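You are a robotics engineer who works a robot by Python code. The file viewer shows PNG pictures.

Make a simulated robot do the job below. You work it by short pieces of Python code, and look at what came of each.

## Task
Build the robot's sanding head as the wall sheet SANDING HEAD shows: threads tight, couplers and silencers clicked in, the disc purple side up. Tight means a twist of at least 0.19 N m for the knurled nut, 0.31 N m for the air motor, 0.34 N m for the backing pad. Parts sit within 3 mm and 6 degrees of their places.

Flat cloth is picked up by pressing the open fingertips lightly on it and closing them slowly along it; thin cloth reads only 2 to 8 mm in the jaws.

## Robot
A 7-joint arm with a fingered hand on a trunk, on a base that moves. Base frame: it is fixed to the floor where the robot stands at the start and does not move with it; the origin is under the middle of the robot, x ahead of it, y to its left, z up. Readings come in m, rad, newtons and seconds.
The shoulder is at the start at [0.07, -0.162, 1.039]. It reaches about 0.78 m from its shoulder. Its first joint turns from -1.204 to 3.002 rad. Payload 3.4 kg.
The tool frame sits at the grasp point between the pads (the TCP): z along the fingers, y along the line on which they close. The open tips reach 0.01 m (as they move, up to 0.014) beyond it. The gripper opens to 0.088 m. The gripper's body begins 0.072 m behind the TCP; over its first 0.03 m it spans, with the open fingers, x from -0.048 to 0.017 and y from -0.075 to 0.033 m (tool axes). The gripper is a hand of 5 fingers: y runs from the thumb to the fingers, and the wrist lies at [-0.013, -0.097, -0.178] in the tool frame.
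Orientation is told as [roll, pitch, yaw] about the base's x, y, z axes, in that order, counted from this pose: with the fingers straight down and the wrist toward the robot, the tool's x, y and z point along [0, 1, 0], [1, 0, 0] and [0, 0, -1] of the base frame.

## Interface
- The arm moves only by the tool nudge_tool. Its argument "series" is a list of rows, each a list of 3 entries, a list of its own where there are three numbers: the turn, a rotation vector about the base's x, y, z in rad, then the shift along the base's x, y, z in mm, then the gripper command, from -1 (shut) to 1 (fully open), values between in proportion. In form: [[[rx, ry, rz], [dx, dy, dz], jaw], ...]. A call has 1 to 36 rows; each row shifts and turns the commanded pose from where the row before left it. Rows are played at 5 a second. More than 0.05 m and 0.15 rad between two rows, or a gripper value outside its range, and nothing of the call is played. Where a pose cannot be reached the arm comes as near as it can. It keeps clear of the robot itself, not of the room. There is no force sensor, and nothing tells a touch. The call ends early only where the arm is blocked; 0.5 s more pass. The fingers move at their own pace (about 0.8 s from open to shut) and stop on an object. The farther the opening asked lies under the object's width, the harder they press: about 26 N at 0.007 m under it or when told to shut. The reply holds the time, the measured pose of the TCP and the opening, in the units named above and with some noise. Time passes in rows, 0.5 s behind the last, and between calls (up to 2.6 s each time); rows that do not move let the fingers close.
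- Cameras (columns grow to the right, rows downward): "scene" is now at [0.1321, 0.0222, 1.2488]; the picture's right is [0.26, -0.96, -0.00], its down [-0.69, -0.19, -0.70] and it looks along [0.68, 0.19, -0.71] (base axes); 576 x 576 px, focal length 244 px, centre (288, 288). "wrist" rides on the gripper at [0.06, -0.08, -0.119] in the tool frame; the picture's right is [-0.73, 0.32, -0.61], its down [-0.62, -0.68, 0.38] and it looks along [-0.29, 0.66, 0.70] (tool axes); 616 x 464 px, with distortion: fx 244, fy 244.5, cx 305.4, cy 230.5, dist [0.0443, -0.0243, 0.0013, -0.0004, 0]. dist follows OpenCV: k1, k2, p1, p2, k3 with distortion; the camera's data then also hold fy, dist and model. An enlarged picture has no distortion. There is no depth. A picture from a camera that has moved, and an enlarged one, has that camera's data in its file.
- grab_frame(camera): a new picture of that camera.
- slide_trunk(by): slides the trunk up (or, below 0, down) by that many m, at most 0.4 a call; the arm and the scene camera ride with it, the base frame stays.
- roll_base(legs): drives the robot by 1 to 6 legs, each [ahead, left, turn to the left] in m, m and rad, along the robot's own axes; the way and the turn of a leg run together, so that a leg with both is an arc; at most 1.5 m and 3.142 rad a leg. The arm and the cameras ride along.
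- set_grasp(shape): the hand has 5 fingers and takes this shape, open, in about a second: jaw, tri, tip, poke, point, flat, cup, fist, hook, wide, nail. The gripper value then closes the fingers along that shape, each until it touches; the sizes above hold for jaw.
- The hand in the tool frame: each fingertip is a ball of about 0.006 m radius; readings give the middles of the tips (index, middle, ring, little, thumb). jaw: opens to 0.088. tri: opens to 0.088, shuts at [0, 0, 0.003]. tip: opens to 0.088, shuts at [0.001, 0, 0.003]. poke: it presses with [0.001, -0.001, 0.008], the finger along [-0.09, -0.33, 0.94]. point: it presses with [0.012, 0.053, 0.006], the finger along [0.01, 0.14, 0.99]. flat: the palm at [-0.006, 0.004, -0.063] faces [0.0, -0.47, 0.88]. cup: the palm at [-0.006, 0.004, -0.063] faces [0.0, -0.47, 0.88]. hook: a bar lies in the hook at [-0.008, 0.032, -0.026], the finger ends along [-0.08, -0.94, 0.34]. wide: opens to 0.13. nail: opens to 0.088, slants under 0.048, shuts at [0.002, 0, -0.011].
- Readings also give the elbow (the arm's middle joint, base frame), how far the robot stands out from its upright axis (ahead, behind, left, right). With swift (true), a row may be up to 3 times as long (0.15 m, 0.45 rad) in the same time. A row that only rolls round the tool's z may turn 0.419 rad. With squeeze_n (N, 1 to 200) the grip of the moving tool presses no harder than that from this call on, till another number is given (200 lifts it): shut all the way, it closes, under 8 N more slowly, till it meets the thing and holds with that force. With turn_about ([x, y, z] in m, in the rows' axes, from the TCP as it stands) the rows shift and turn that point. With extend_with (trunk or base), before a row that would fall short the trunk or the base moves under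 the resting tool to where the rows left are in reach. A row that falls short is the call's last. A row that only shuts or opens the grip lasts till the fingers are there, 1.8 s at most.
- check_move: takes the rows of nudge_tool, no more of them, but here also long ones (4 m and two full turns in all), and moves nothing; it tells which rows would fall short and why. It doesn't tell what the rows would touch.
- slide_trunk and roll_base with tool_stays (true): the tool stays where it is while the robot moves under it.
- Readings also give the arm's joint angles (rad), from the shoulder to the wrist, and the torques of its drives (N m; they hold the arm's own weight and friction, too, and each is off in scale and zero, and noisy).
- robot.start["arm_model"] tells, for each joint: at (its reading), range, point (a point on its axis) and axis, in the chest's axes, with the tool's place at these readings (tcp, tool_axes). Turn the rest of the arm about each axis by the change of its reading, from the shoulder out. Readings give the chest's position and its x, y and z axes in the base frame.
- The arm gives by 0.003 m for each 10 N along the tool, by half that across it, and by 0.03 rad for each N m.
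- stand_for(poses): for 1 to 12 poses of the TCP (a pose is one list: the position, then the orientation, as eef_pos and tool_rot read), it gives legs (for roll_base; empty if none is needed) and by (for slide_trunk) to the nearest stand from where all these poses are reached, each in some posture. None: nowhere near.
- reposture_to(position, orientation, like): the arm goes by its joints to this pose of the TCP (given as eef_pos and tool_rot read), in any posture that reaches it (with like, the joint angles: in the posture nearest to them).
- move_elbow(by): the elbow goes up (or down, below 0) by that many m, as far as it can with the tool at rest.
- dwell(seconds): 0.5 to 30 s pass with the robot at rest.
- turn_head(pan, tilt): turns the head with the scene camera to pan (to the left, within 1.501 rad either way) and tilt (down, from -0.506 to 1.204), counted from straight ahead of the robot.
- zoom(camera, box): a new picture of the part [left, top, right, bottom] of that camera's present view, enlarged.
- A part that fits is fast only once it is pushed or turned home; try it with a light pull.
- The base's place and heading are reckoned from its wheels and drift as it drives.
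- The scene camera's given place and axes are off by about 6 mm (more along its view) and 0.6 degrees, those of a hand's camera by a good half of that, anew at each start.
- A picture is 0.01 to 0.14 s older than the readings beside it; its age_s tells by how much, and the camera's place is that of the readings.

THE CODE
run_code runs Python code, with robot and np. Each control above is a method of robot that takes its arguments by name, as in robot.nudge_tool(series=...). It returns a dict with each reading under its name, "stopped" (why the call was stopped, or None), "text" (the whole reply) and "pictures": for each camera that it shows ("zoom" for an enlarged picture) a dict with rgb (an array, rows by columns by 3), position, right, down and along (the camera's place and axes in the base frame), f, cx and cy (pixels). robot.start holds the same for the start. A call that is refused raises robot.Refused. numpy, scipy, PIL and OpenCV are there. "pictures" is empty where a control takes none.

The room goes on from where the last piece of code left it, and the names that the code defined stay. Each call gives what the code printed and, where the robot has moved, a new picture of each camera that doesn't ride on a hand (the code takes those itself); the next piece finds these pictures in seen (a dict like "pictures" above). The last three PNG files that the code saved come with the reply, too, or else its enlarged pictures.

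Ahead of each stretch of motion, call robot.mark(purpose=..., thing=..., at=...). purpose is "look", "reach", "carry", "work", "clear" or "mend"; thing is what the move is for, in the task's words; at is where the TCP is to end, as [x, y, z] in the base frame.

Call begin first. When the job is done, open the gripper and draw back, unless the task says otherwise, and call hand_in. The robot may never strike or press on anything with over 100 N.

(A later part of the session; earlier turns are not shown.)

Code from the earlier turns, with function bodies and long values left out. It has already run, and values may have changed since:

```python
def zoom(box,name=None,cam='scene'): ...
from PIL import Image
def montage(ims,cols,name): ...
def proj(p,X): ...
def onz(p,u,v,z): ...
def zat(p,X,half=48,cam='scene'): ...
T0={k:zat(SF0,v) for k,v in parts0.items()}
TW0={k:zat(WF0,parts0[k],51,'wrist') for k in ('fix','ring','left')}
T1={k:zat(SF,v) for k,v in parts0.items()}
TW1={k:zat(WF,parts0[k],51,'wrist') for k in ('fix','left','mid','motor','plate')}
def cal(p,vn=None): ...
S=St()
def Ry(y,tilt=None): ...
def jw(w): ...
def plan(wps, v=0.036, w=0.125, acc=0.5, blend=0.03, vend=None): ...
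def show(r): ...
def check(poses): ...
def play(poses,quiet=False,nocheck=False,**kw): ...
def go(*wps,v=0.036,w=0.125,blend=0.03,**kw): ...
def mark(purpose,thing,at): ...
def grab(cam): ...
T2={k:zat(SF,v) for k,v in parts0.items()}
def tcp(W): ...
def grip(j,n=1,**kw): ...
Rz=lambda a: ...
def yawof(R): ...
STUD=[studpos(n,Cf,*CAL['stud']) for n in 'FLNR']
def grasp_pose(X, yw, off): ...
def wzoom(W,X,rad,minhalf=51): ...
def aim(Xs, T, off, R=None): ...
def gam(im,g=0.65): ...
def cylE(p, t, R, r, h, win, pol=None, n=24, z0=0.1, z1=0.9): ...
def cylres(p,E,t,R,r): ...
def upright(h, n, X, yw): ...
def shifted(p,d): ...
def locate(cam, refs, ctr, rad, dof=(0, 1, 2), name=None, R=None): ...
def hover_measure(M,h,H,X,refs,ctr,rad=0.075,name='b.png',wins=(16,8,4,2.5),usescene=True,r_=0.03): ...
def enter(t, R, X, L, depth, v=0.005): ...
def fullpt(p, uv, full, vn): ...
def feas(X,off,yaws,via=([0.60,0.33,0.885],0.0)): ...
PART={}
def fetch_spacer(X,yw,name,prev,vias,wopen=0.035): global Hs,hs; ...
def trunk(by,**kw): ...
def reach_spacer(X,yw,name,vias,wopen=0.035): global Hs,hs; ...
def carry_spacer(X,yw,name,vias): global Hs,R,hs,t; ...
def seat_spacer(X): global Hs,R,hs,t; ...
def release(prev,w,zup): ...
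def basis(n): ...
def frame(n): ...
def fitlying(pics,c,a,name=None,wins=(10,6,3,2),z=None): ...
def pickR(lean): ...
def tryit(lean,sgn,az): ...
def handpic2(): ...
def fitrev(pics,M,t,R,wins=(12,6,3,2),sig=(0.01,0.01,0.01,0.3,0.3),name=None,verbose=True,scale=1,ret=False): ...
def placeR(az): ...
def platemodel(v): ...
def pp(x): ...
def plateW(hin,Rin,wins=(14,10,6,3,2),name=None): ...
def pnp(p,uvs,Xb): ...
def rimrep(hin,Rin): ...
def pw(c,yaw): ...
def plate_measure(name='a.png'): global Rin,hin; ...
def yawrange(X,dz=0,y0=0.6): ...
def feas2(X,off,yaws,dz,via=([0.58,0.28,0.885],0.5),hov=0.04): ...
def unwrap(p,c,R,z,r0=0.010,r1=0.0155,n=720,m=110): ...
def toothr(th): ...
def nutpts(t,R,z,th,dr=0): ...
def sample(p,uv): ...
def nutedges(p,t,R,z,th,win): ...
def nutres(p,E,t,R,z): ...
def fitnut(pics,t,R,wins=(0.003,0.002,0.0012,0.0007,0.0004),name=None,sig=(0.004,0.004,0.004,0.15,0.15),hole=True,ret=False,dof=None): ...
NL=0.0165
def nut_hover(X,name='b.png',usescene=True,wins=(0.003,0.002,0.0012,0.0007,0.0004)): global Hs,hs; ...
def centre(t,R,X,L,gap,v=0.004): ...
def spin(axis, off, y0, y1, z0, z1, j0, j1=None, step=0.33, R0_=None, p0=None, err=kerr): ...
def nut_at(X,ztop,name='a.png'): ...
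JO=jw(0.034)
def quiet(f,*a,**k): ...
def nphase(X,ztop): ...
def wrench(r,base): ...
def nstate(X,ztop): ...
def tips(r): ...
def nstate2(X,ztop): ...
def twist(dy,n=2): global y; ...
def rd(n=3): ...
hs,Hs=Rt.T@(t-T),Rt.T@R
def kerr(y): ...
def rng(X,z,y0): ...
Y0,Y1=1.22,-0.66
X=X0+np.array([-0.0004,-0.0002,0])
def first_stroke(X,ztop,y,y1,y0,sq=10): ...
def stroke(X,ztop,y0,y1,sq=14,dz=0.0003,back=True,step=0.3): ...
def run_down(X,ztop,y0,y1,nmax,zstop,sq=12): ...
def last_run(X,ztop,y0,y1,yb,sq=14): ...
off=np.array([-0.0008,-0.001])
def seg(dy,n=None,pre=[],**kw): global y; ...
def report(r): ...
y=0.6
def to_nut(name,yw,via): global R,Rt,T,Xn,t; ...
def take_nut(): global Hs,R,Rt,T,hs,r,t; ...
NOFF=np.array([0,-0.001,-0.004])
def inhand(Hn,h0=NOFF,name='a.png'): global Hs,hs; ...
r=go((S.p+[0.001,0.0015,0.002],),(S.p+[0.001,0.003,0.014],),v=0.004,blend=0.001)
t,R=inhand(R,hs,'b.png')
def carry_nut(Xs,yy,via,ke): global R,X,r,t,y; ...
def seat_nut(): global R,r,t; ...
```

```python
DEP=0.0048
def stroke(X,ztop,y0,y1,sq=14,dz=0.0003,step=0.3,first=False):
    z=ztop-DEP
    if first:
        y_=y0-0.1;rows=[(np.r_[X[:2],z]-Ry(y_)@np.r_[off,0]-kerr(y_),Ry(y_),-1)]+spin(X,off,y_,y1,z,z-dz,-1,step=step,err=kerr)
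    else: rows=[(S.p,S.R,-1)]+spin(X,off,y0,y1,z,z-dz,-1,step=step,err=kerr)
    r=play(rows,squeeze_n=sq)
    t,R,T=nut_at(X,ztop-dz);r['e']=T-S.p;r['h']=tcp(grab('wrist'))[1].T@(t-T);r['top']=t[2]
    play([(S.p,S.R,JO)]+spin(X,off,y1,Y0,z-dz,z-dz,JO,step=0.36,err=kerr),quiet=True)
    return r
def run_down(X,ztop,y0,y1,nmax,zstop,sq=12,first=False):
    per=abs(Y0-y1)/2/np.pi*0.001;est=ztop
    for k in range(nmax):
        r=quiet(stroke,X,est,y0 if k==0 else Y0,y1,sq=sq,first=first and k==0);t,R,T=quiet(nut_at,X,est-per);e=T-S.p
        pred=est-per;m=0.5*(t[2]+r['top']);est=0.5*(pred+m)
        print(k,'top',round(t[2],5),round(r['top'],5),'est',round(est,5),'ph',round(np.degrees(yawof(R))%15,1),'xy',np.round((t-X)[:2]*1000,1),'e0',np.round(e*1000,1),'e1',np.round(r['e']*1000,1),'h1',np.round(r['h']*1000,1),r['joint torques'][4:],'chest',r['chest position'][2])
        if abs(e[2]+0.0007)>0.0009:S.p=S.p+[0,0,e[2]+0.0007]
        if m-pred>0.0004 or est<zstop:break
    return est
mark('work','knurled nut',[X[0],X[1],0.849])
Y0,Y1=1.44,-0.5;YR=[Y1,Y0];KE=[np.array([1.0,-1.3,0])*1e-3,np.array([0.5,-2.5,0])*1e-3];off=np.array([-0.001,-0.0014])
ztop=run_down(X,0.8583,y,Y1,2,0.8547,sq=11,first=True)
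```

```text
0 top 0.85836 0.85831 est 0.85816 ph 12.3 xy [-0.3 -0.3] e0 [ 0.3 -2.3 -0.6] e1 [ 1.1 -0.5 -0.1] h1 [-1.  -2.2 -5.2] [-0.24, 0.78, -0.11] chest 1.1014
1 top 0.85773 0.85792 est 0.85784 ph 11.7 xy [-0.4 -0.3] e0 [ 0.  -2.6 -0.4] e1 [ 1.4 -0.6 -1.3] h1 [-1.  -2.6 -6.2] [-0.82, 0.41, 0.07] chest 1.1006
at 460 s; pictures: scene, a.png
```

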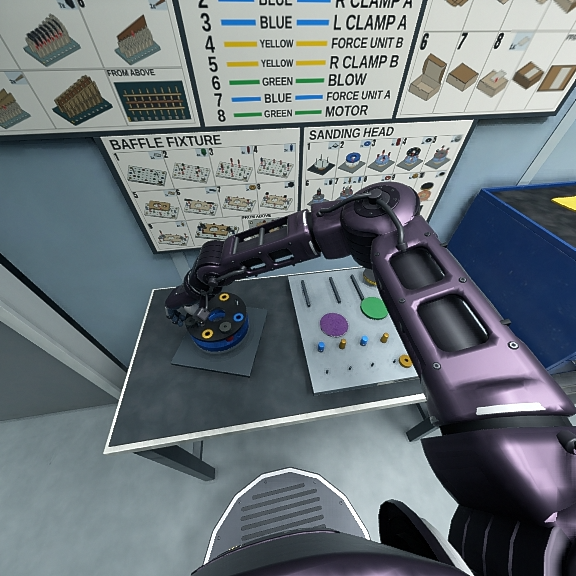

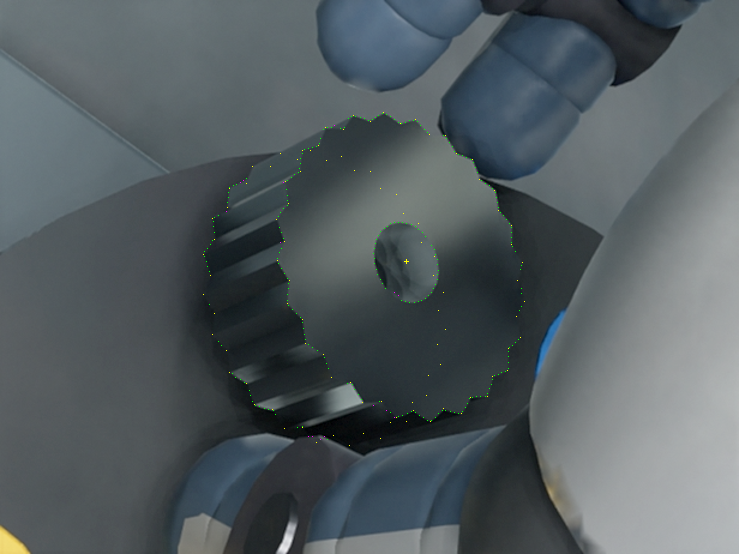

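```python
X=X+np.array([-0.0003,-0.0002,0]);KE=[np.array([1.2,-0.7,0])*1e-3,np.array([0.2,-2.5,0])*1e-3]
ztop=run_down(X,ztop,Y0,Y1,11,0.8545,sq=12)
```

```text
0 top 0.85737 0.85753 est 0.85749 ph 5.8 xy [-0.1 -0. ] e0 [-0.7 -2.1 -0.6] e1 [ 1.4 -0.1 -0.9] h1 [-0.6 -2.2 -5.6] [-0.17, 0.79, -0.14] chest 1.1003
1 top 0.85749 0.85715 est 0.85725 ph 3.4 xy [-0.3 -0.2] e0 [-1.  -2.1  0.2] e1 [ 1.   0.2 -0.9] h1 [-0.6 -1.7 -5.7] [-0.19, 1.02, -0.15] chest 1.0985
2 top 0.85708 0.85676 est 0.85693 ph 14.0 xy [-0.2 -0.2] e0 [-0.9 -1.9  0.7] e1 [ 0.7  1.  -0.2] h1 [-1.1 -0.9 -4.8] [-0.1, 1.32, -0.22] chest 1.1009
3 top 0.85646 0.85639 est 0.85653 ph 7.8 xy [-0.1  0. ] e0 [-0.6 -1.9 -0.7] e1 [ 1.8  0.6 -0.6] h1 [-1.1 -2.1 -5.2] [0.16, 1.07, -0.28] chest 1.0983
4 top 0.85645 0.85614 est 0.85626 ph 4.2 xy [-0.2 -0.2] e0 [-1.1 -2.3 -0.3] e1 [ 1.9  0.9 -1. ] h1 [-0.9 -1.8 -5.7] [0.1, 0.69, -0.14] chest 1.1004
5 top 0.85648 0.85602 est 0.8561 ph 0.8 xy [-0.3 -0.3] e0 [-1.5 -2.5 -0. ] e1 [ 0.8  1.1 -0.5] h1 [-1.  -1.1 -5.4] [0.08, 1.28, -0.16] chest 1.0995
6 top 0.85602 0.85524 est 0.85571 ph 8.6 xy [-0.2 -0.2] e0 [-1.8 -2.5  0.3] e1 [ 1.5  1.4 -0.6] h1 [-1.6 -1.3 -4.9] [0.23, 1.42, -0.27] chest 1.0983
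7 top 0.85547 0.85547 est 0.85544 ph 0.2 xy [-0.2 -0.1] e0 [-1.2 -1.9 -0.6] e1 [ 0.5  1.3 -1.4] h1 [-1.3 -0.7 -6.3] [0.36, 1.56, -0.35] chest 1.0987
8 top 0.85525 0.85516 est 0.85517 ph 7.3 xy [-0.4 -0.1] e0 [-1.9 -2.4 -0.4] e1 [ 0.8  1.  -0.7] h1 [-1.1 -1.2 -5.6] [0.39, 1.24, -0.31] chest 1.0975
9 top 0.85516 0.85479 est 0.85492 ph 3.4 xy [-0.3 -0.2] e0 [-2.4 -2.4  0.2] e1 [ 0.4  0.8 -0.4] h1 [-0.8 -0.9 -5.1] [0.22, 1.29, -0.23] chest 1.0979
10 top 0.85425 0.85479 est 0.85456 ph 9.9 xy [0. 0.] e0 [-1.7 -2.  -1.6] e1 [ 1.5  1.6 -0.8] h1 [-1.9 -1.5 -5.8] [0.78, 1.2, -0.39] chest 1.0985
at 522 s; pictures: scene, a.png
```

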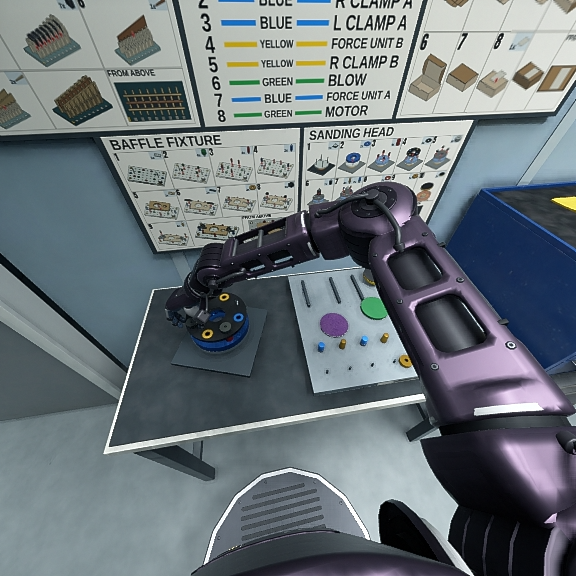

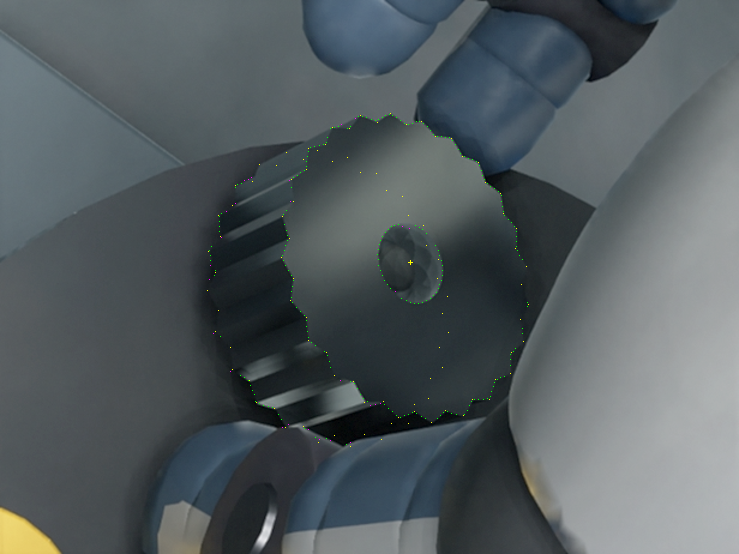

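```python
S.p=S.p+[-0.002,0,0]
KE=[np.array([1.0,-0.9,0])*1e-3,np.array([0.2,-2.3,0])*1e-3];off=np.array([-0.0008,-0.001])
ztop=0.8545;z=0.8493;y=Y0
P=np.r_[X[:2],z]-Ry(y)@np.r_[off,0]-kerr(y)
r=play([(P,S.R,JO),(P,S.R,-1)],squeeze_n=18,quiet=True);base=r['joint torques'];report(r)
r=play(spin(X,off,y,Y1,z,z-0.0002,-1,step=0.3,err=kerr),quiet=True);y=Y1;report(r)
rA=r
r0=play([(S.p,S.R,JO)]+spin(X,off,y,1.0,S.p[2],S.p[2],JO,step=0.36,err=kerr),quiet=True);y=1.0;base=r0['joint torques'];report(r0)
```

```text
y 1.44 top 0.85458 phase 9.9 in-hand phase 3.0 h [-1.6 -1.4 -6.9] [[8.1, 12.6, 3.6], [-6.8, 14.3, 3.2], [1.0, -15.5, 1.4]] [-0.24, -0.49, 0.0] (array([0., 0., 0.]), np.float64(0.0))
y -0.5 top 0.85418 phase 2.6 in-hand phase 1.8 h [-1.3 -1.1 -6.4] [[8.5, 11.7, 2.7], [-7.3, 13.6, 2.7], [-1.6, -15.8, 2.7]] [-0.13, 1.13, -0.1] (array([-5.3,  6.7,  2.2]), np.float64(0.02))
y 1.0 top 0.85492 phase 3.5 in-hand phase 6.5 h [-0.6 -1.1 -5.7] [[6.8, 23.4, 3.6], [-8.5, 23.2, 3.1], [0.2, -24.4, 2.7]] [-0.27, -0.27, -0.01] (array([0., 0., 0.]), np.float64(0.0))
at 529 s; pictures: scene, a.png
```

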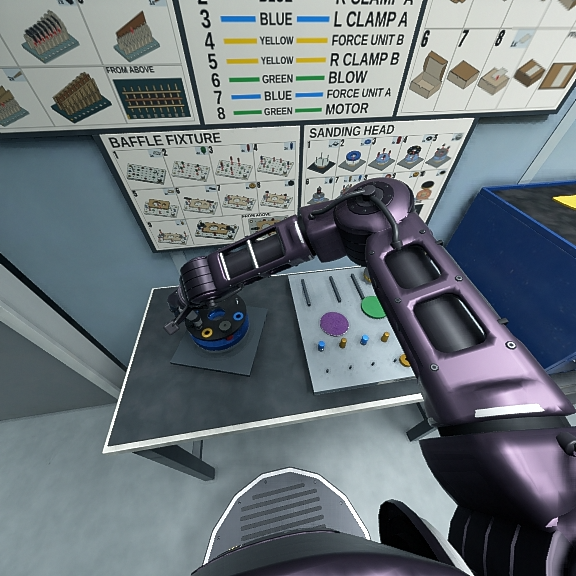

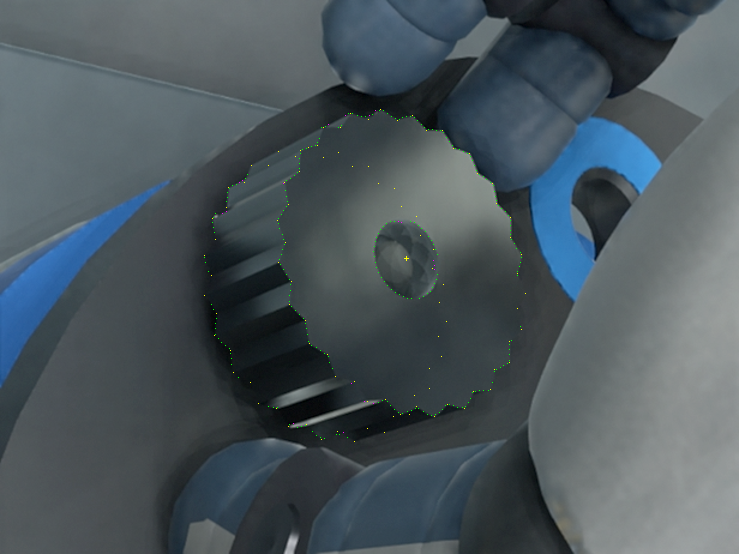

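```python
def report(r):
    t,R,T=quiet(nut_at,X,ztop);Rt=tcp(grab('wrist'))[1];ph=np.degrees(yawof(R))%15;r['ph']=ph;r['h']=Rt.T@(t-T)
    print('y',round(y,2),'top',round(t[2],5),'phase',round(ph,1),'h',np.round(r['h']*1000,1),tips(r),r['joint torques'][4:],wrench(r,base))
def tighten(ymin,sq=21):
    r=grip(-1,squeeze_n=sq,quiet=True);report(r);ph=r['ph'];still=0;tot=0
    while y-0.22>=ymin-1e-6:
        r=seg(-0.22);adv=(ph-r['ph']+1.2)%15-1.2;ph=r['ph'];tot+=adv;print('    advanced',round(adv,1),'total',round(tot,1))
        still=still+1 if adv<3 else 0
        if still>=2 or abs(r['h'][0])>0.0035:break
    return r
ztop=0.8543
r=tighten(-0.54)
```

```text
y 1.0 top 0.85466 phase 3.2 h [-1.3 -1.3 -6.1] [[7.2, 13.2, 4.1], [-6.5, 14.6, 3.2], [-0.6, -16.0, 2.5]] [-0.32, -0.16, 0.04] (array([0.1, 0.2, 0.5]), np.float64(0.06))
y 0.78 top 0.85455 phase 2.9 h [-1.2 -0.9 -6.1] [[7.3, 12.0, 2.4], [-7.8, 14.3, 2.9], [-1.6, -15.8, 2.0]] [-0.4, 0.24, -0.07] (array([-1.7,  0.4,  1.5]), np.float64(0.0))
    advanced 0.3 total 0.3
y 0.56 top 0.85317 phase 9.0 h [-1.6 -0.8 -5.9] [[7.4, 12.6, 3.9], [-7.8, 14.3, 2.9], [-1.6, -15.8, 2.0]] [-0.76, 0.78, 0.08] (array([-3.3,  2.9,  0.1]), np.float64(0.2))
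    advanced 8.9 total 9.2
y 0.34 top 0.8539 phase 14.7 h [-2.4 -0.8 -6. ] [[7.0, 12.1, 4.4], [-7.8, 14.3, 2.9], [-3.5, -16.2, 2.0]] [-0.4, 1.06, 0.09] (array([-4. ,  2.6,  1.9]), np.float64(0.26))
    advanced 9.3 total 18.5
y 0.12 top 0.85463 phase 5.9 h [-2.4 -0.8 -6. ] [[7.1, 12.4, 4.8], [-7.0, 13.4, 3.3], [-3.5, -16.2, 2.0]] [-0.03, 1.34, 0.09] (array([-4.7,  1.1,  1.9]), np.float64(0.29))
    advanced 8.8 total 27.3
y -0.1 top 0.85431 phase 13.7 h [ 0.5 -1.8 -5.8] [[6.2, 12.3, 4.4], [-7.1, 13.5, 2.6], [-1.2, -16.8, 1.8]] [-0.11, -0.14, 0.27] (array([ 0.6, -0. ,  2.3]), np.float64(0.33))
    advanced 7.2 total 34.5
y -0.32 top 0.85387 phase 13.3 h [ 1.6 -1.6 -6.1] [[8.8, 13.5, 4.3], [-8.0, 10.7, 2.4], [-2.1, -15.7, 2.4]] [-0.65, -0.56, 0.44] (array([4.2, 2.1, 3. ]), np.float64(0.4))
    advanced 0.4 total 34.8
y -0.54 top 0.85446 phase 13.0 h [ 3.6 -1.6 -6.5] [[0.7, 14.0, 3.3], [-7.9, 7.9, 0.3], [-2.2, -14.2, 1.3]] [-2.56, -1.93, 0.91] (array([16.9,  4.4,  4.3]), np.float64(0.54))
    advanced 0.3 total 35.2
at 536 s; pictures: scene, a.png
```

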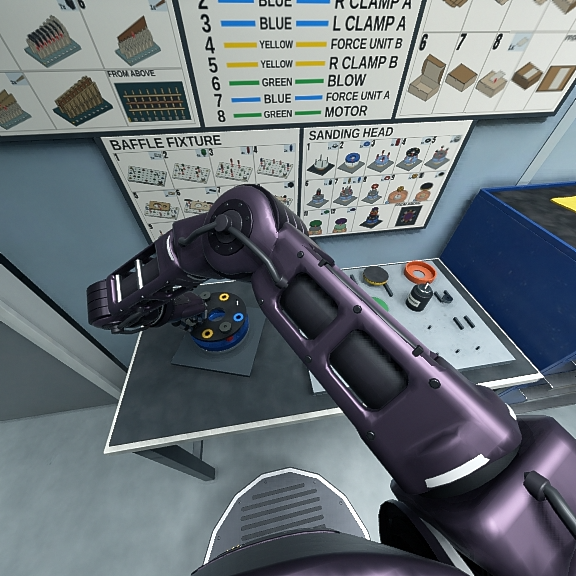

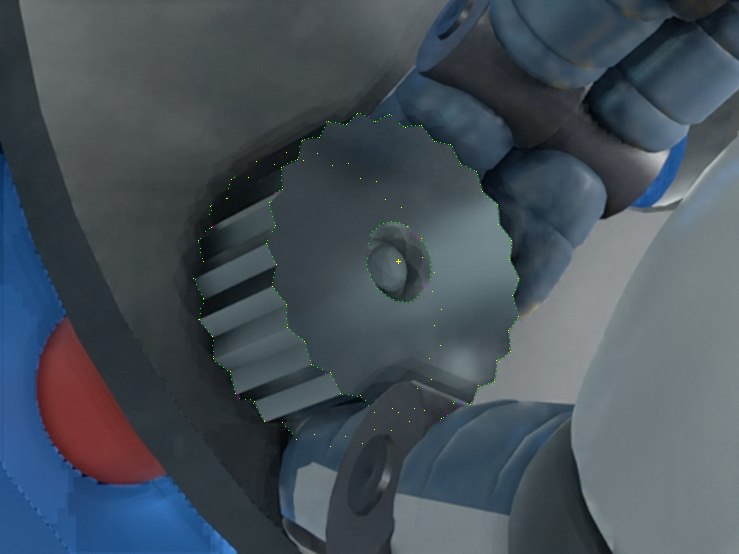

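```python
rA=r
release('knurled nut',0.040,0.885);r0=S.last;print(wrench(rA,r0['joint torques']));report(r0)
t_,R_,T_=nut_at(X,ztop)
for yw in (-1.2,-0.9,-0.6,-0.3,-0.1):
    G,Rg=grasp_pose(PART['n4'],yw,NOFF)
    print(yw,check(plan([(np.array([S.p[0],S.p[1],0.885]),),([0.56,0.25,0.9],-0.3),([0.6,-0.1,0.9],Rg),(G+[-0.005,0.0,0.10],Rg),(G,)],v=0.042)))
SF=grab('scene');gam(Image.fromarray(zoom([400,250,500,350])['rgb']),0.75).save('b.png')
```

```text
(array([18.2, -0.6,  1.3]), np.float64(0.45))
y -0.54 top 0.85421 phase 14.2 h [ 0.3 -2.3 -7. ] [[6.6, 26.1, 3.0], [-6.2, 25.4, 2.6], [-0.4, -26.9, 1.9]] [-0.42, 0.34, 0.04] (array([-0.9,  5. ,  3.2]), np.float64(0.08))
  nut t [0.5265 0.4466 0.8542] axis deg [-0.2  0. ] phase 14.2 rms 0.32 n 266 / 286
  top z 0.8542 xy off [-0.42  1.28] in hand [ 0.3 -2.3 -7. ] true-cmd [ 1.1 -1.2 -1.9]
-1.2 row 13, 14, 15 (row 13: joint 3, 6 at its end (1 is at the shoulder); short by 0.021 m and 0.052 rad; another posture of the arm reaches the last pose; with extend_with the robot looks for a place from which the rows are in reach)
-0.9 row 15 (row 15: joint 3, 6 at its end (1 is at the shoulder); short by 0.01 m and 0.017 rad; another posture of the arm reaches the last pose; with extend_with the robot looks for a place from which the rows are in reach)
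-0.6 None
-0.3 None
-0.1 None
at 539 s; pictures: scene, a.png, b.png
```

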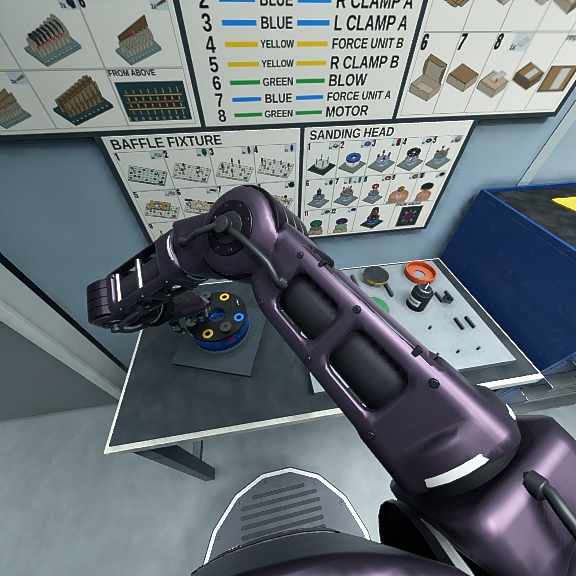

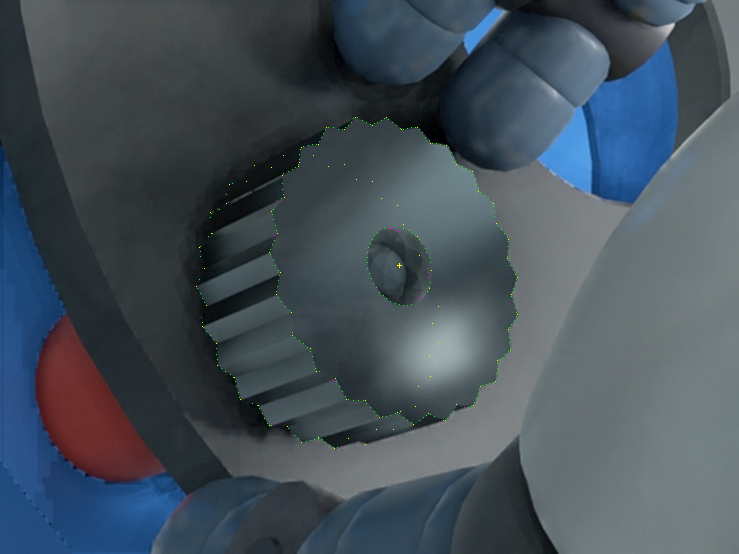

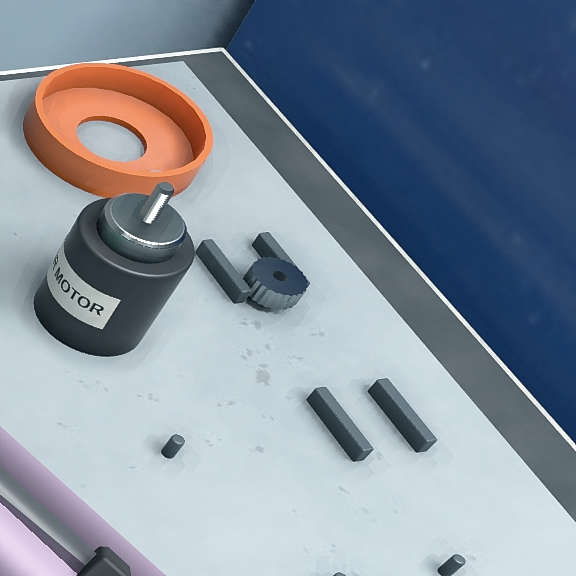

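```python
Xn=np.array(PART['n4']);p=cal(zat(SF,Xn+[0.008,0,0],20));im=gam(Image.fromarray(p['rgb']),0.7).resize((1152,1152),Image.LANCZOS);im.save('a.png');pn4=p
print(type(T0),len(T0),type(TW0),len(TW0))
def best_tile(tiles,X,view):
    out=[]
    for q in (tiles.values() if isinstance(tiles,dict) else tiles):
        c=cal(q,view);uv=proj(c,X)[0];h,w=c['rgb'].shape[:2]
        m=min(uv[0],uv[1],w-uv[0],h-uv[1])
        if m>0:out.append((m,c,uv))
    return sorted(out,key=lambda a:-a[0])
ims=[];V4=[]
for tl,v in ((T0,'S0'),(T1,'S1'),(T2,'S2'),(TW0,'W0'),(TW1,'W1')):
    try:o=best_tile(tl,Xn,v)
    except Exception as e:print(v,e);continue
    print(v,[round(a[0]) for a in o])
    if o:
        m,c,uv=o[0];V4.append(c);ims.append(gam(Image.fromarray(c['rgb']).crop((int(uv[0])-120,int(uv[1])-120,int(uv[0])+120,int(uv[1])+120)).resize((600,600),Image.LANCZOS),0.7))
montage(ims,3,'b.png')
```

```text
<class 'dict'> 7 <class 'dict'> 3
S0 [167, 98]
S1 [159, 83]
S2 [159, 82]
W0 []
W1 [137, 13]
at 539 s; pictures: a.png, b.png
```

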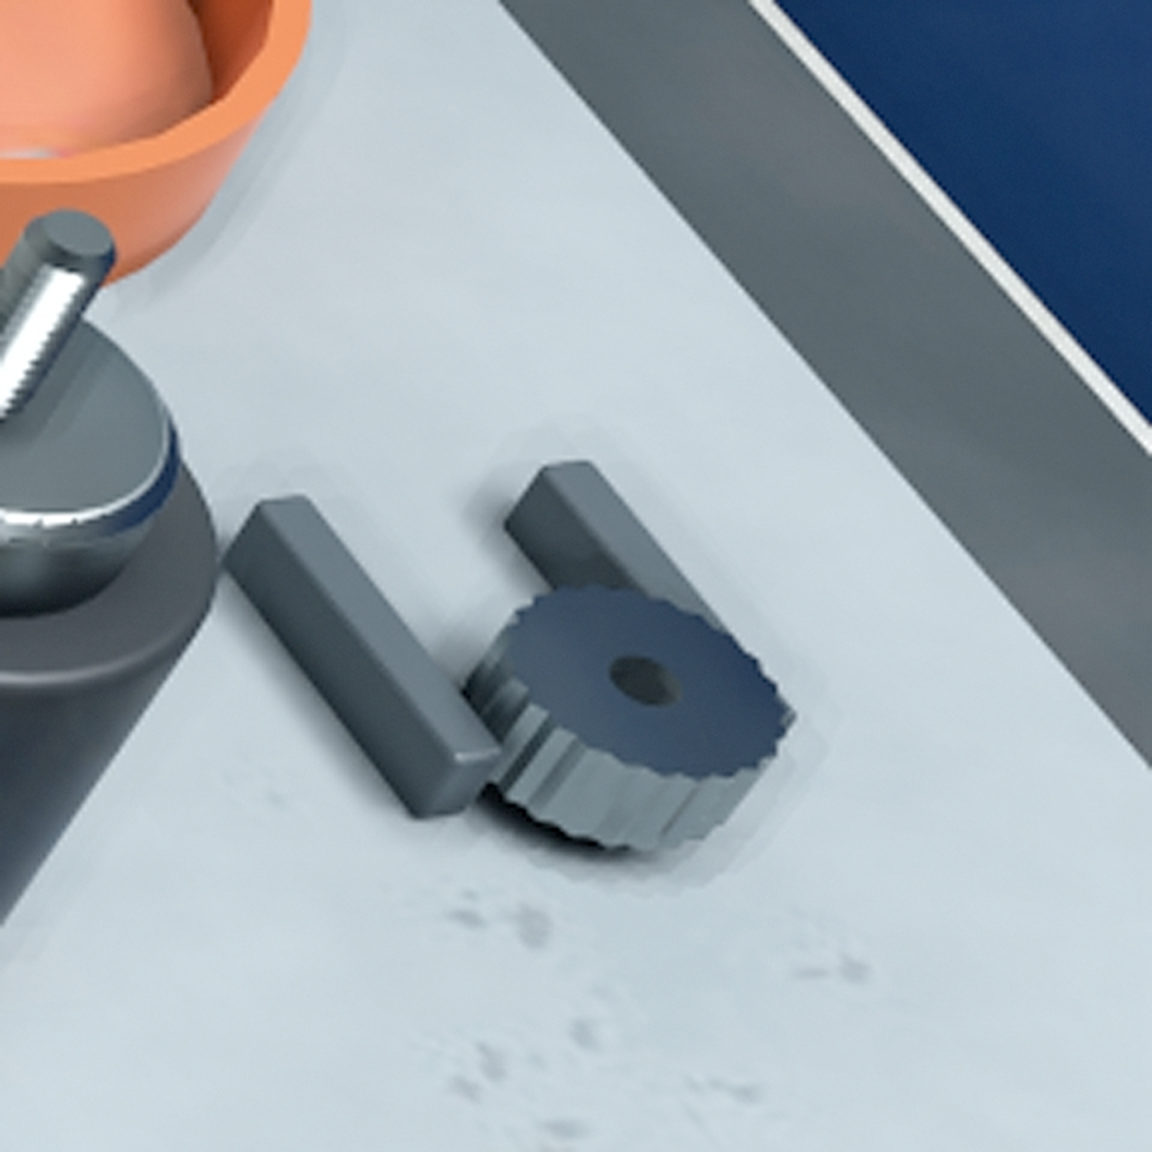

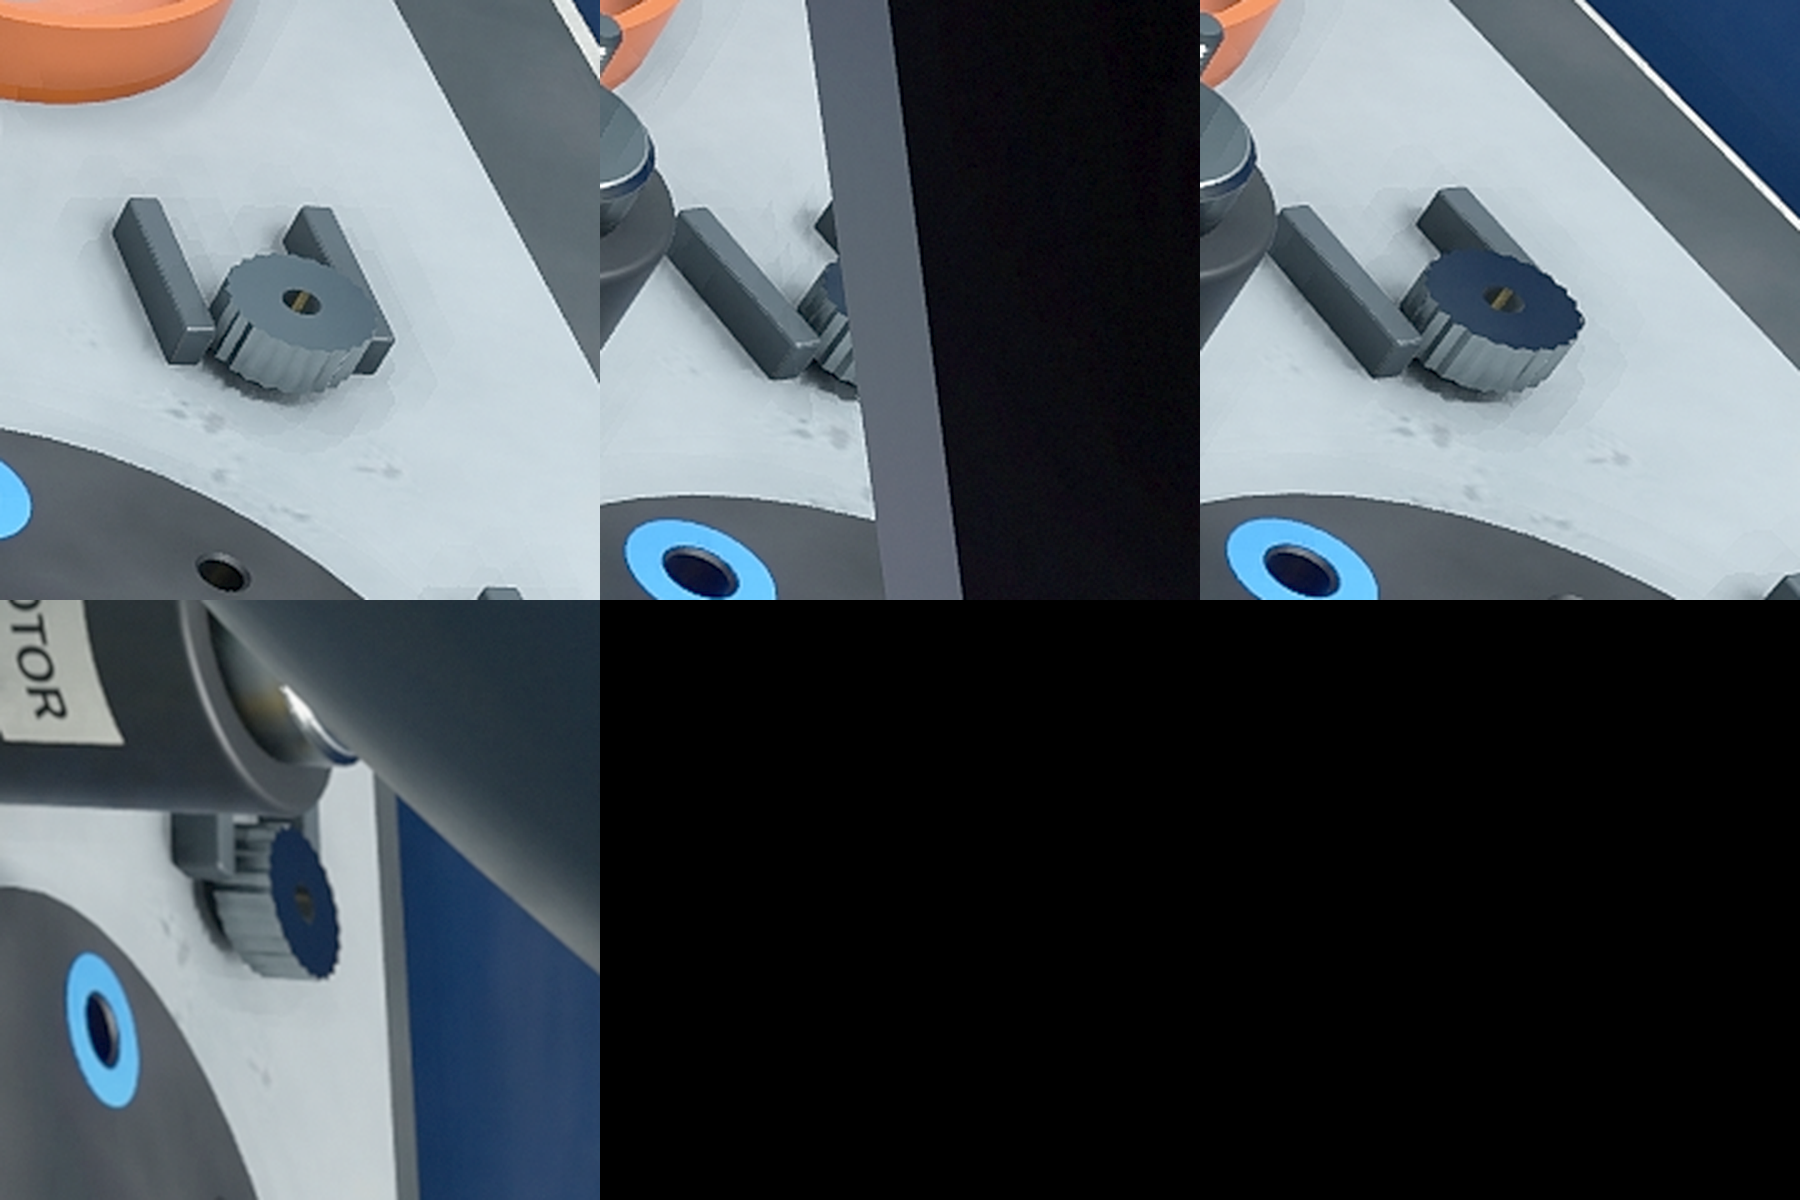

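```python
n=np.ravel(onz(pn4,644.5/2,680.5/2,0.7753));print('nut',n)
pts={'Afl':(263,501),'Afr':(302,495),'Anl':(457,760),'Anr':(500,750),'Bfl':(545,467),'Bfr':(591,461),'Bnr':(795,715)}
Q={k:np.ravel(onz(pn4,(u-.5)/2,(v-.5)/2,0.7687)) for k,(u,v) in pts.items()}
d=Q['Afr']-Q['Anr'];a=np.arctan2(d[1],d[0]);print('dir',a)
for k,q in Q.items():print(k,np.round((Rz(-a)@(q-n))[:2]*1000,1))
print('A base near-left, z of rail:',[np.round(np.ravel(onz(pn4,420/2,818/2,z))[:2]-Q['Anl'][:2],4) for z in (0.7587,0.760,0.7615)])
for yw in (-0.1,0.0,0.1,0.2,0.3):
    G,Rg=grasp_pose(PART['n4'],yw,NOFF)
    print(yw,check(plan([(np.array([S.p[0],S.p[1],0.885]),),([0.56,0.25,0.9],-0.3),([0.6,-0.1,0.9],Rg),(G+[-0.005,0.0,0.10],Rg),(G,)],v=0.042)))
    print('   ',robot.stand_for(poses=[[*map(float,G),0,0,yw]])['text'].replace('\n',' | ')[:200])
```

```text
nut [ 0.6932 -0.2273  0.7753]
dir 0.20378720068438666
Afl [33.4 17.7]
Afr [33.5 13.3]
Anl [-1.8 18.3]
Anr [-1.3 13.3]
Bfl [ 33.  -13.9]
Bfr [ 33.  -19.1]
Bnr [ -1.9 -18.7]
A base near-left, z of rail: [array([ 0.0007, -0.0012]), array([-0.0004, -0.0002]), array([-0.0017,  0.001 ])]
-0.1 None
    legs: [[0.075, -0.075, 0.0]] | by: 0.0
0.0 row 19, 20 (row 19: joint 7 at its end (1 is at the shoulder); short by 0.014 m and 0.0 rad; another posture of the arm reaches the last pose; with extend_with the robot looks for a place from which the rows are in reach)
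    legs: [[0.075, -0.075, 0.0]] | by: 0.0
0.1 row 18, 19, 22 (row 18: joint 7 at its end (1 is at the shoulder); short by 0.013 m and 0.017 rad; another posture of the arm reaches the last pose; with extend_with the robot looks for a place from which the rows are in reach)
    legs: [[0.075, -0.075, 0.0]] | by: 0.0
0.2 row 17, 18, 19 (row 17: joint 7 at its end (1 is at the shoulder); short by 0.01 m and 0.0 rad; another posture of the arm reaches the last pose; with extend_with the robot looks for a place from which the rows are in reach)
    legs: [[0.075, -0.075, 0.0]] | by: 0.0
0.3 row 16, 17, 18, 19 (row 16: joint 7 at its end (1 is at the shoulder); short by 0.009 m and 0.0 rad; another posture of the arm reaches the last pose; with extend_with the robot looks for a place from which the rows are in reach)
    legs: [[0.075, -0.075, 0.0]] | by: 0.0
at 539 s; pictures: scene
```

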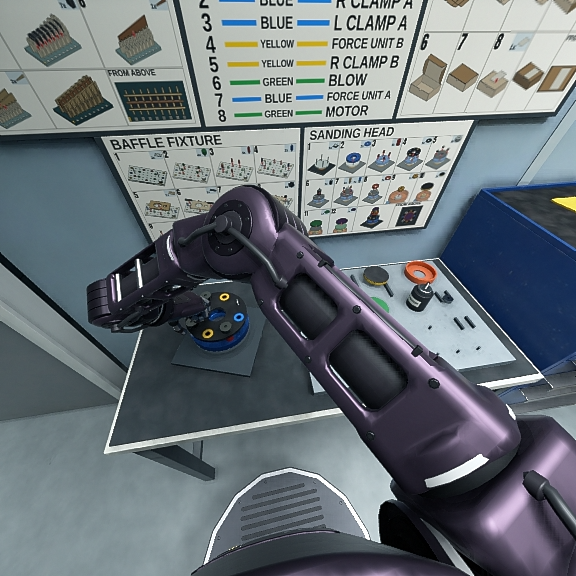

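```python
Xn=np.array([0.6932,-0.2275,0.7753]);yw=-0.12
G,Rg=grasp_pose(Xn,yw,[0,-0.001,-0.002]);E0=np.array([0.001,-0.002,-0.001])
wps=[(np.array([S.p[0],S.p[1],0.885]),),([0.56,0.25,0.9],-0.3),([0.62,-0.12,0.9],Rg),(G-E0+[-0.012,0.0,0.095],Rg),(G-E0+[0,0,0.032],)]
print(check(plan(wps+[(G-E0,)],v=0.042)))
mark('reach','knurled nut',G)
r=go(*wps,v=0.044)
r=robot.set_grasp(shape='tip');S.j=1;S.last=r;show(r);print(np.round(np.array(r['fingertips'])*1000,1))
W=grab('wrist');pW=wzoom(W,Xn-[0,0,0.006],0.035)
t,R=fitnut([pW],Xn,np.eye(3),name='a.png',sig=(0.004,0.004,0.001,0.005,0.005));T,Rt=tcp(W)
print(np.round((t-Xn)*1000,1),np.round(Rt.T@(t-T)*1000,1));Image.fromarray(W['rgb']).save('b.png')
```

```text
None
t 544.0 pos [ 0.6936 -0.2264  0.8058] rot [0.004, -0.001, -0.125] w 0.0405 | err mm [ 0.4 -0.8 -0.5] mrad [ 4. -1. -5.] stopped None
   q [1.648, 1.311, -2.14, 1.136, -1.491, 0.496, -2.896] tq [6.36, -0.9, 4.78, -0.87, -0.21, -0.38, 0.04] chest z 1.0977
t 544.9 pos [ 0.6935 -0.2265  0.8058] rot [0.004, -0.001, -0.127] w 0.0882 | err mm [ 0.3 -0.9 -0.5] mrad [ 4. -1. -7.] stopped None
   q [1.648, 1.312, -2.14, 1.136, -1.491, 0.496, -2.896] tq [6.0, -1.45, 5.41, -1.12, -0.17, -0.38, -0.03] chest z 1.0977
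[[  1.2  48.9   2.1]
 [ -7.2  -2.9 -38.4]
 [-21.3  -6.  -47.3]
 [-30.8  -6.9 -53. ]
 [ -0.1 -49.7   1. ]]
  nut t [ 0.6922 -0.2273  0.7751] axis deg [0. 0.] phase 15.0 rms 0.29 n 281 / 282
[-1.   0.2 -0.2] [ 0.2 -0.7 30. ]
at 545 s; pictures: scene, a.png, b.png
```

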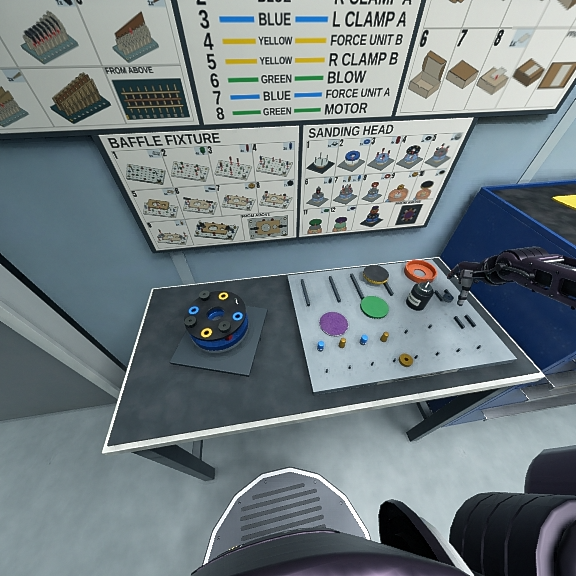

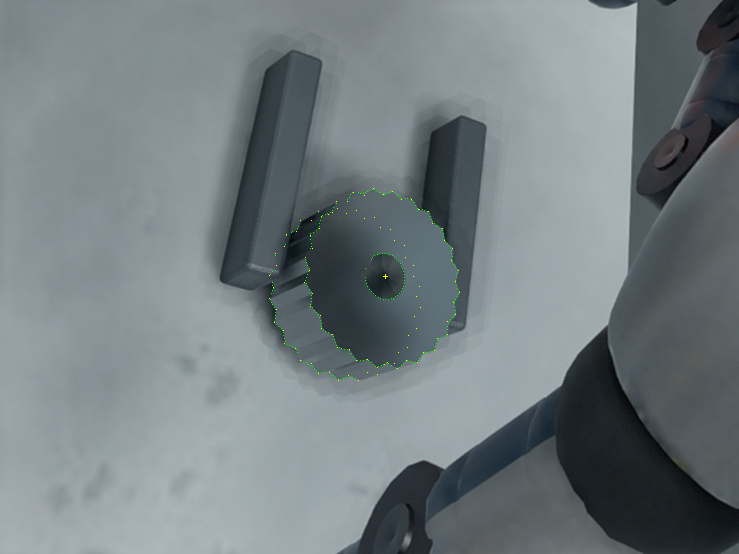

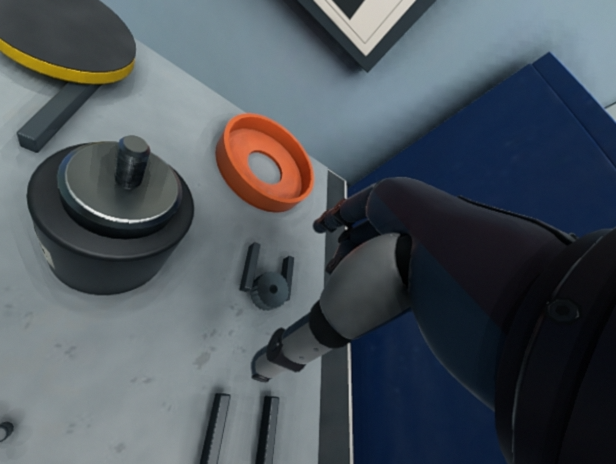

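```python
TW4={'motor':zoom([10,120,210,300],cam='wrist'),'guard':zoom([195,105,335,220],cam='wrist'),'pad':zoom([0,0,180,160],cam='wrist')};W4=W
P=aim(t,T,[0.0,-0.0008,-0.0035],Rt);Hn=R.copy()
r=go((P+[0,0,0.016],None,jw(0.033)),v=0.006)
t,R=inhand(Hn,np.array([0,-0.001,0.0125]),'a.png')
```

```text
t 546.9 pos [ 0.6939 -0.225   0.7861] rot [0.004, -0.001, -0.127] w 0.0302 | err mm [ 0.6  0.4 -2.7] mrad [ 4. -1. -7.] stopped None
   q [1.583, 1.285, -2.14, 1.105, -1.452, 0.442, -2.909] tq [6.0, -0.68, 5.06, -1.42, -0.19, -0.41, 0.03] chest z 1.0977
  nut t [ 0.6928 -0.2263  0.7754] axis deg [-0.1 -0.1] phase 15.0 rms 0.37 n 229 / 240
in hand [-0.8 -0.9 12.2] [[-0.4, 17.3, 2.4], [-7.1, -2.8, -39.4], [0.1, -18.4, 1.7]]
at 547 s; pictures: scene, a.png
```

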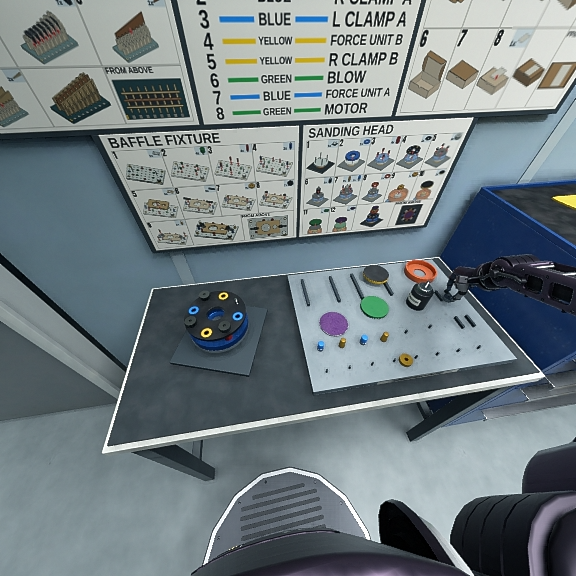

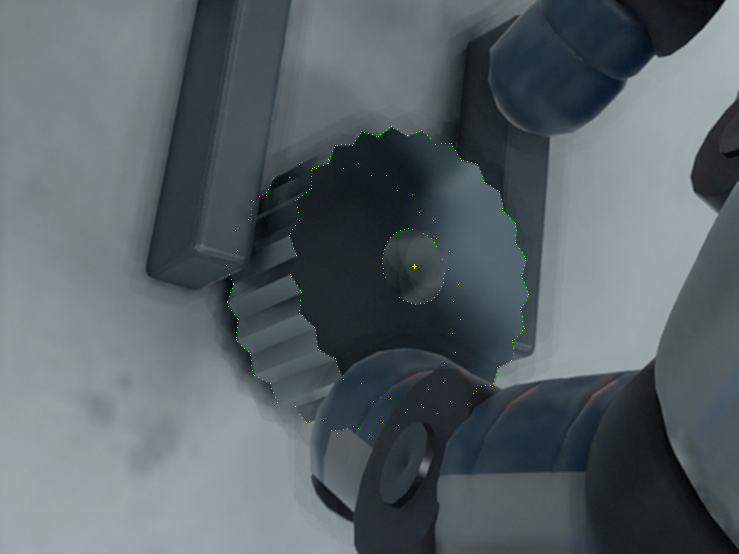

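```python
W=grab('wrist');T,Rt=tcp(W);P=aim(t,T,[-0.0002,-0.0008,-0.0035],Rt);P=S.p+Rt@(hs-np.array([-0.0003,-0.0008,-0.0035]))
r=go((P+[0,0,0.0125],None,jw(0.042)),v=0.004)
t,R=inhand(Hn,np.array([0,-0.001,0.009]),'a.png')
```

```text
t 547.9 pos [ 0.6943 -0.2266  0.7844] rot [0.004, -0.001, -0.125] w 0.0415 | err mm [ 1.1 -0.8 -1.2] mrad [ 4. -1. -5.] stopped None
   q [1.569, 1.281, -2.136, 1.096, -1.438, 0.433, -2.918] tq [5.69, -0.88, 5.18, -2.05, -0.1, -0.52, -0.04] chest z 1.0977
  nut t [ 0.6941 -0.2273  0.7761] axis deg [-0.1  0.1] phase 14.9 rms 0.31 n 269 / 280
in hand [-0.4 -0.7  9.2] [[0.1, 27.5, 3.1], [-7.1, -2.8, -39.4], [0.8, -27.7, 2.9]]
at 548 s; pictures: scene, a.png
```

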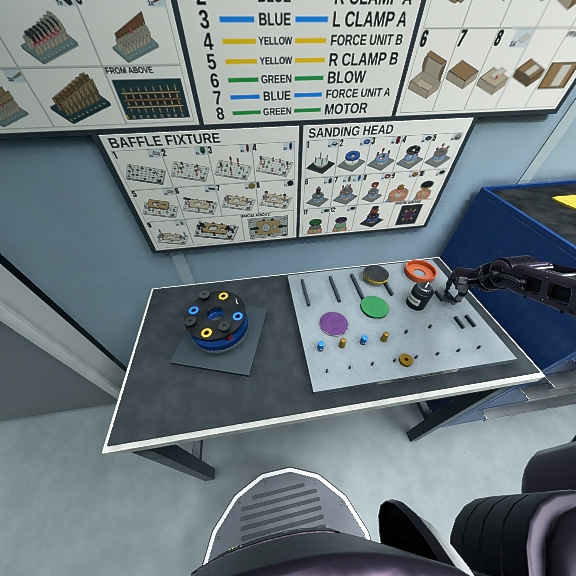

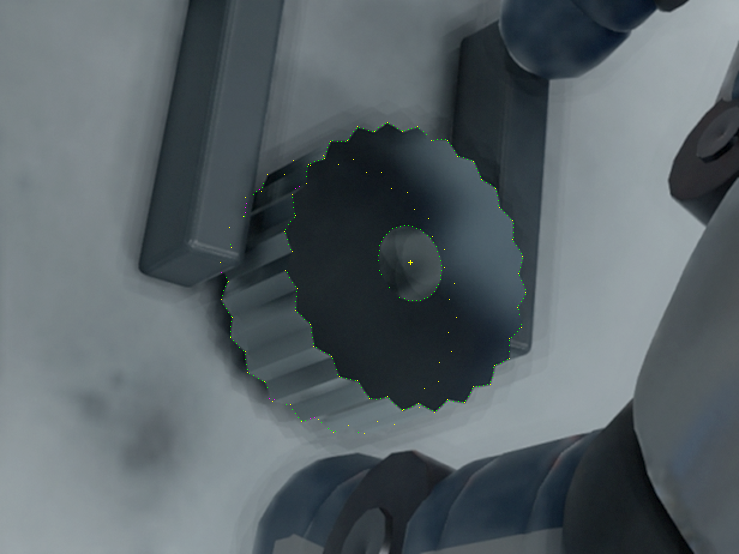

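```python
P=S.p+Rt@(hs-np.array([-0.0003,-0.0008,-0.0035]))
r=go((P+[0,0,0.007],None,jw(0.0345)),(P,),v=0.004,blend=0.001)
t,R=inhand(Hn,np.array([0,-0.001,-0.0035]),'a.png')
if abs(hs[0])<0.0018 and -0.0052<hs[2]<-0.0025:
    r=grip(-1,squeeze_n=7)
    t,R=inhand(R,hs,'b.png')
```

```text
t 549.5 pos [ 0.6934 -0.2264  0.7728] rot [0.004, -0.003, -0.125] w 0.0342 | err mm [ 0.1 -0.6 -0.2] mrad [ 4. -3. -5.] stopped None
   q [1.522, 1.262, -2.129, 1.068, -1.401, 0.398, -2.943] tq [5.57, 0.99, 4.35, -2.02, -0.29, -0.35, -0.06] chest z 1.0977
  nut t [ 0.6931 -0.2273  0.7764] axis deg [-0.  0.] phase 14.9 rms 0.36 n 246 / 257
in hand [-0.2 -0.5 -3.1] [[-0.3, 23.6, 3.2], [-7.1, -2.8, -39.4], [-0.3, -24.7, 2.8]]
t 551.1 pos [ 0.6934 -0.2268  0.7723] rot [0.004, -0.001, -0.125] w 0.023 | err mm [ 0.1 -1.  -0.7] mrad [ 4. -1. -5.] stopped None
   q [1.52, 1.262, -2.129, 1.068, -1.401, 0.398, -2.943] tq [6.16, 0.51, 5.04, -1.41, -0.15, -0.44, 0.0] chest z 1.0977
  nut t [ 0.693  -0.2258  0.778 ] axis deg [5.9 9.4] phase 5.0 rms 0.67 n 101 / 164
in hand [ 1.6 -0.9 -5.1] [[-0.5, 15.3, 3.2], [-7.0, -2.7, -44.8], [-0.5, -16.8, 1.6]]
at 551 s; pictures: scene, a.png, b.png
```

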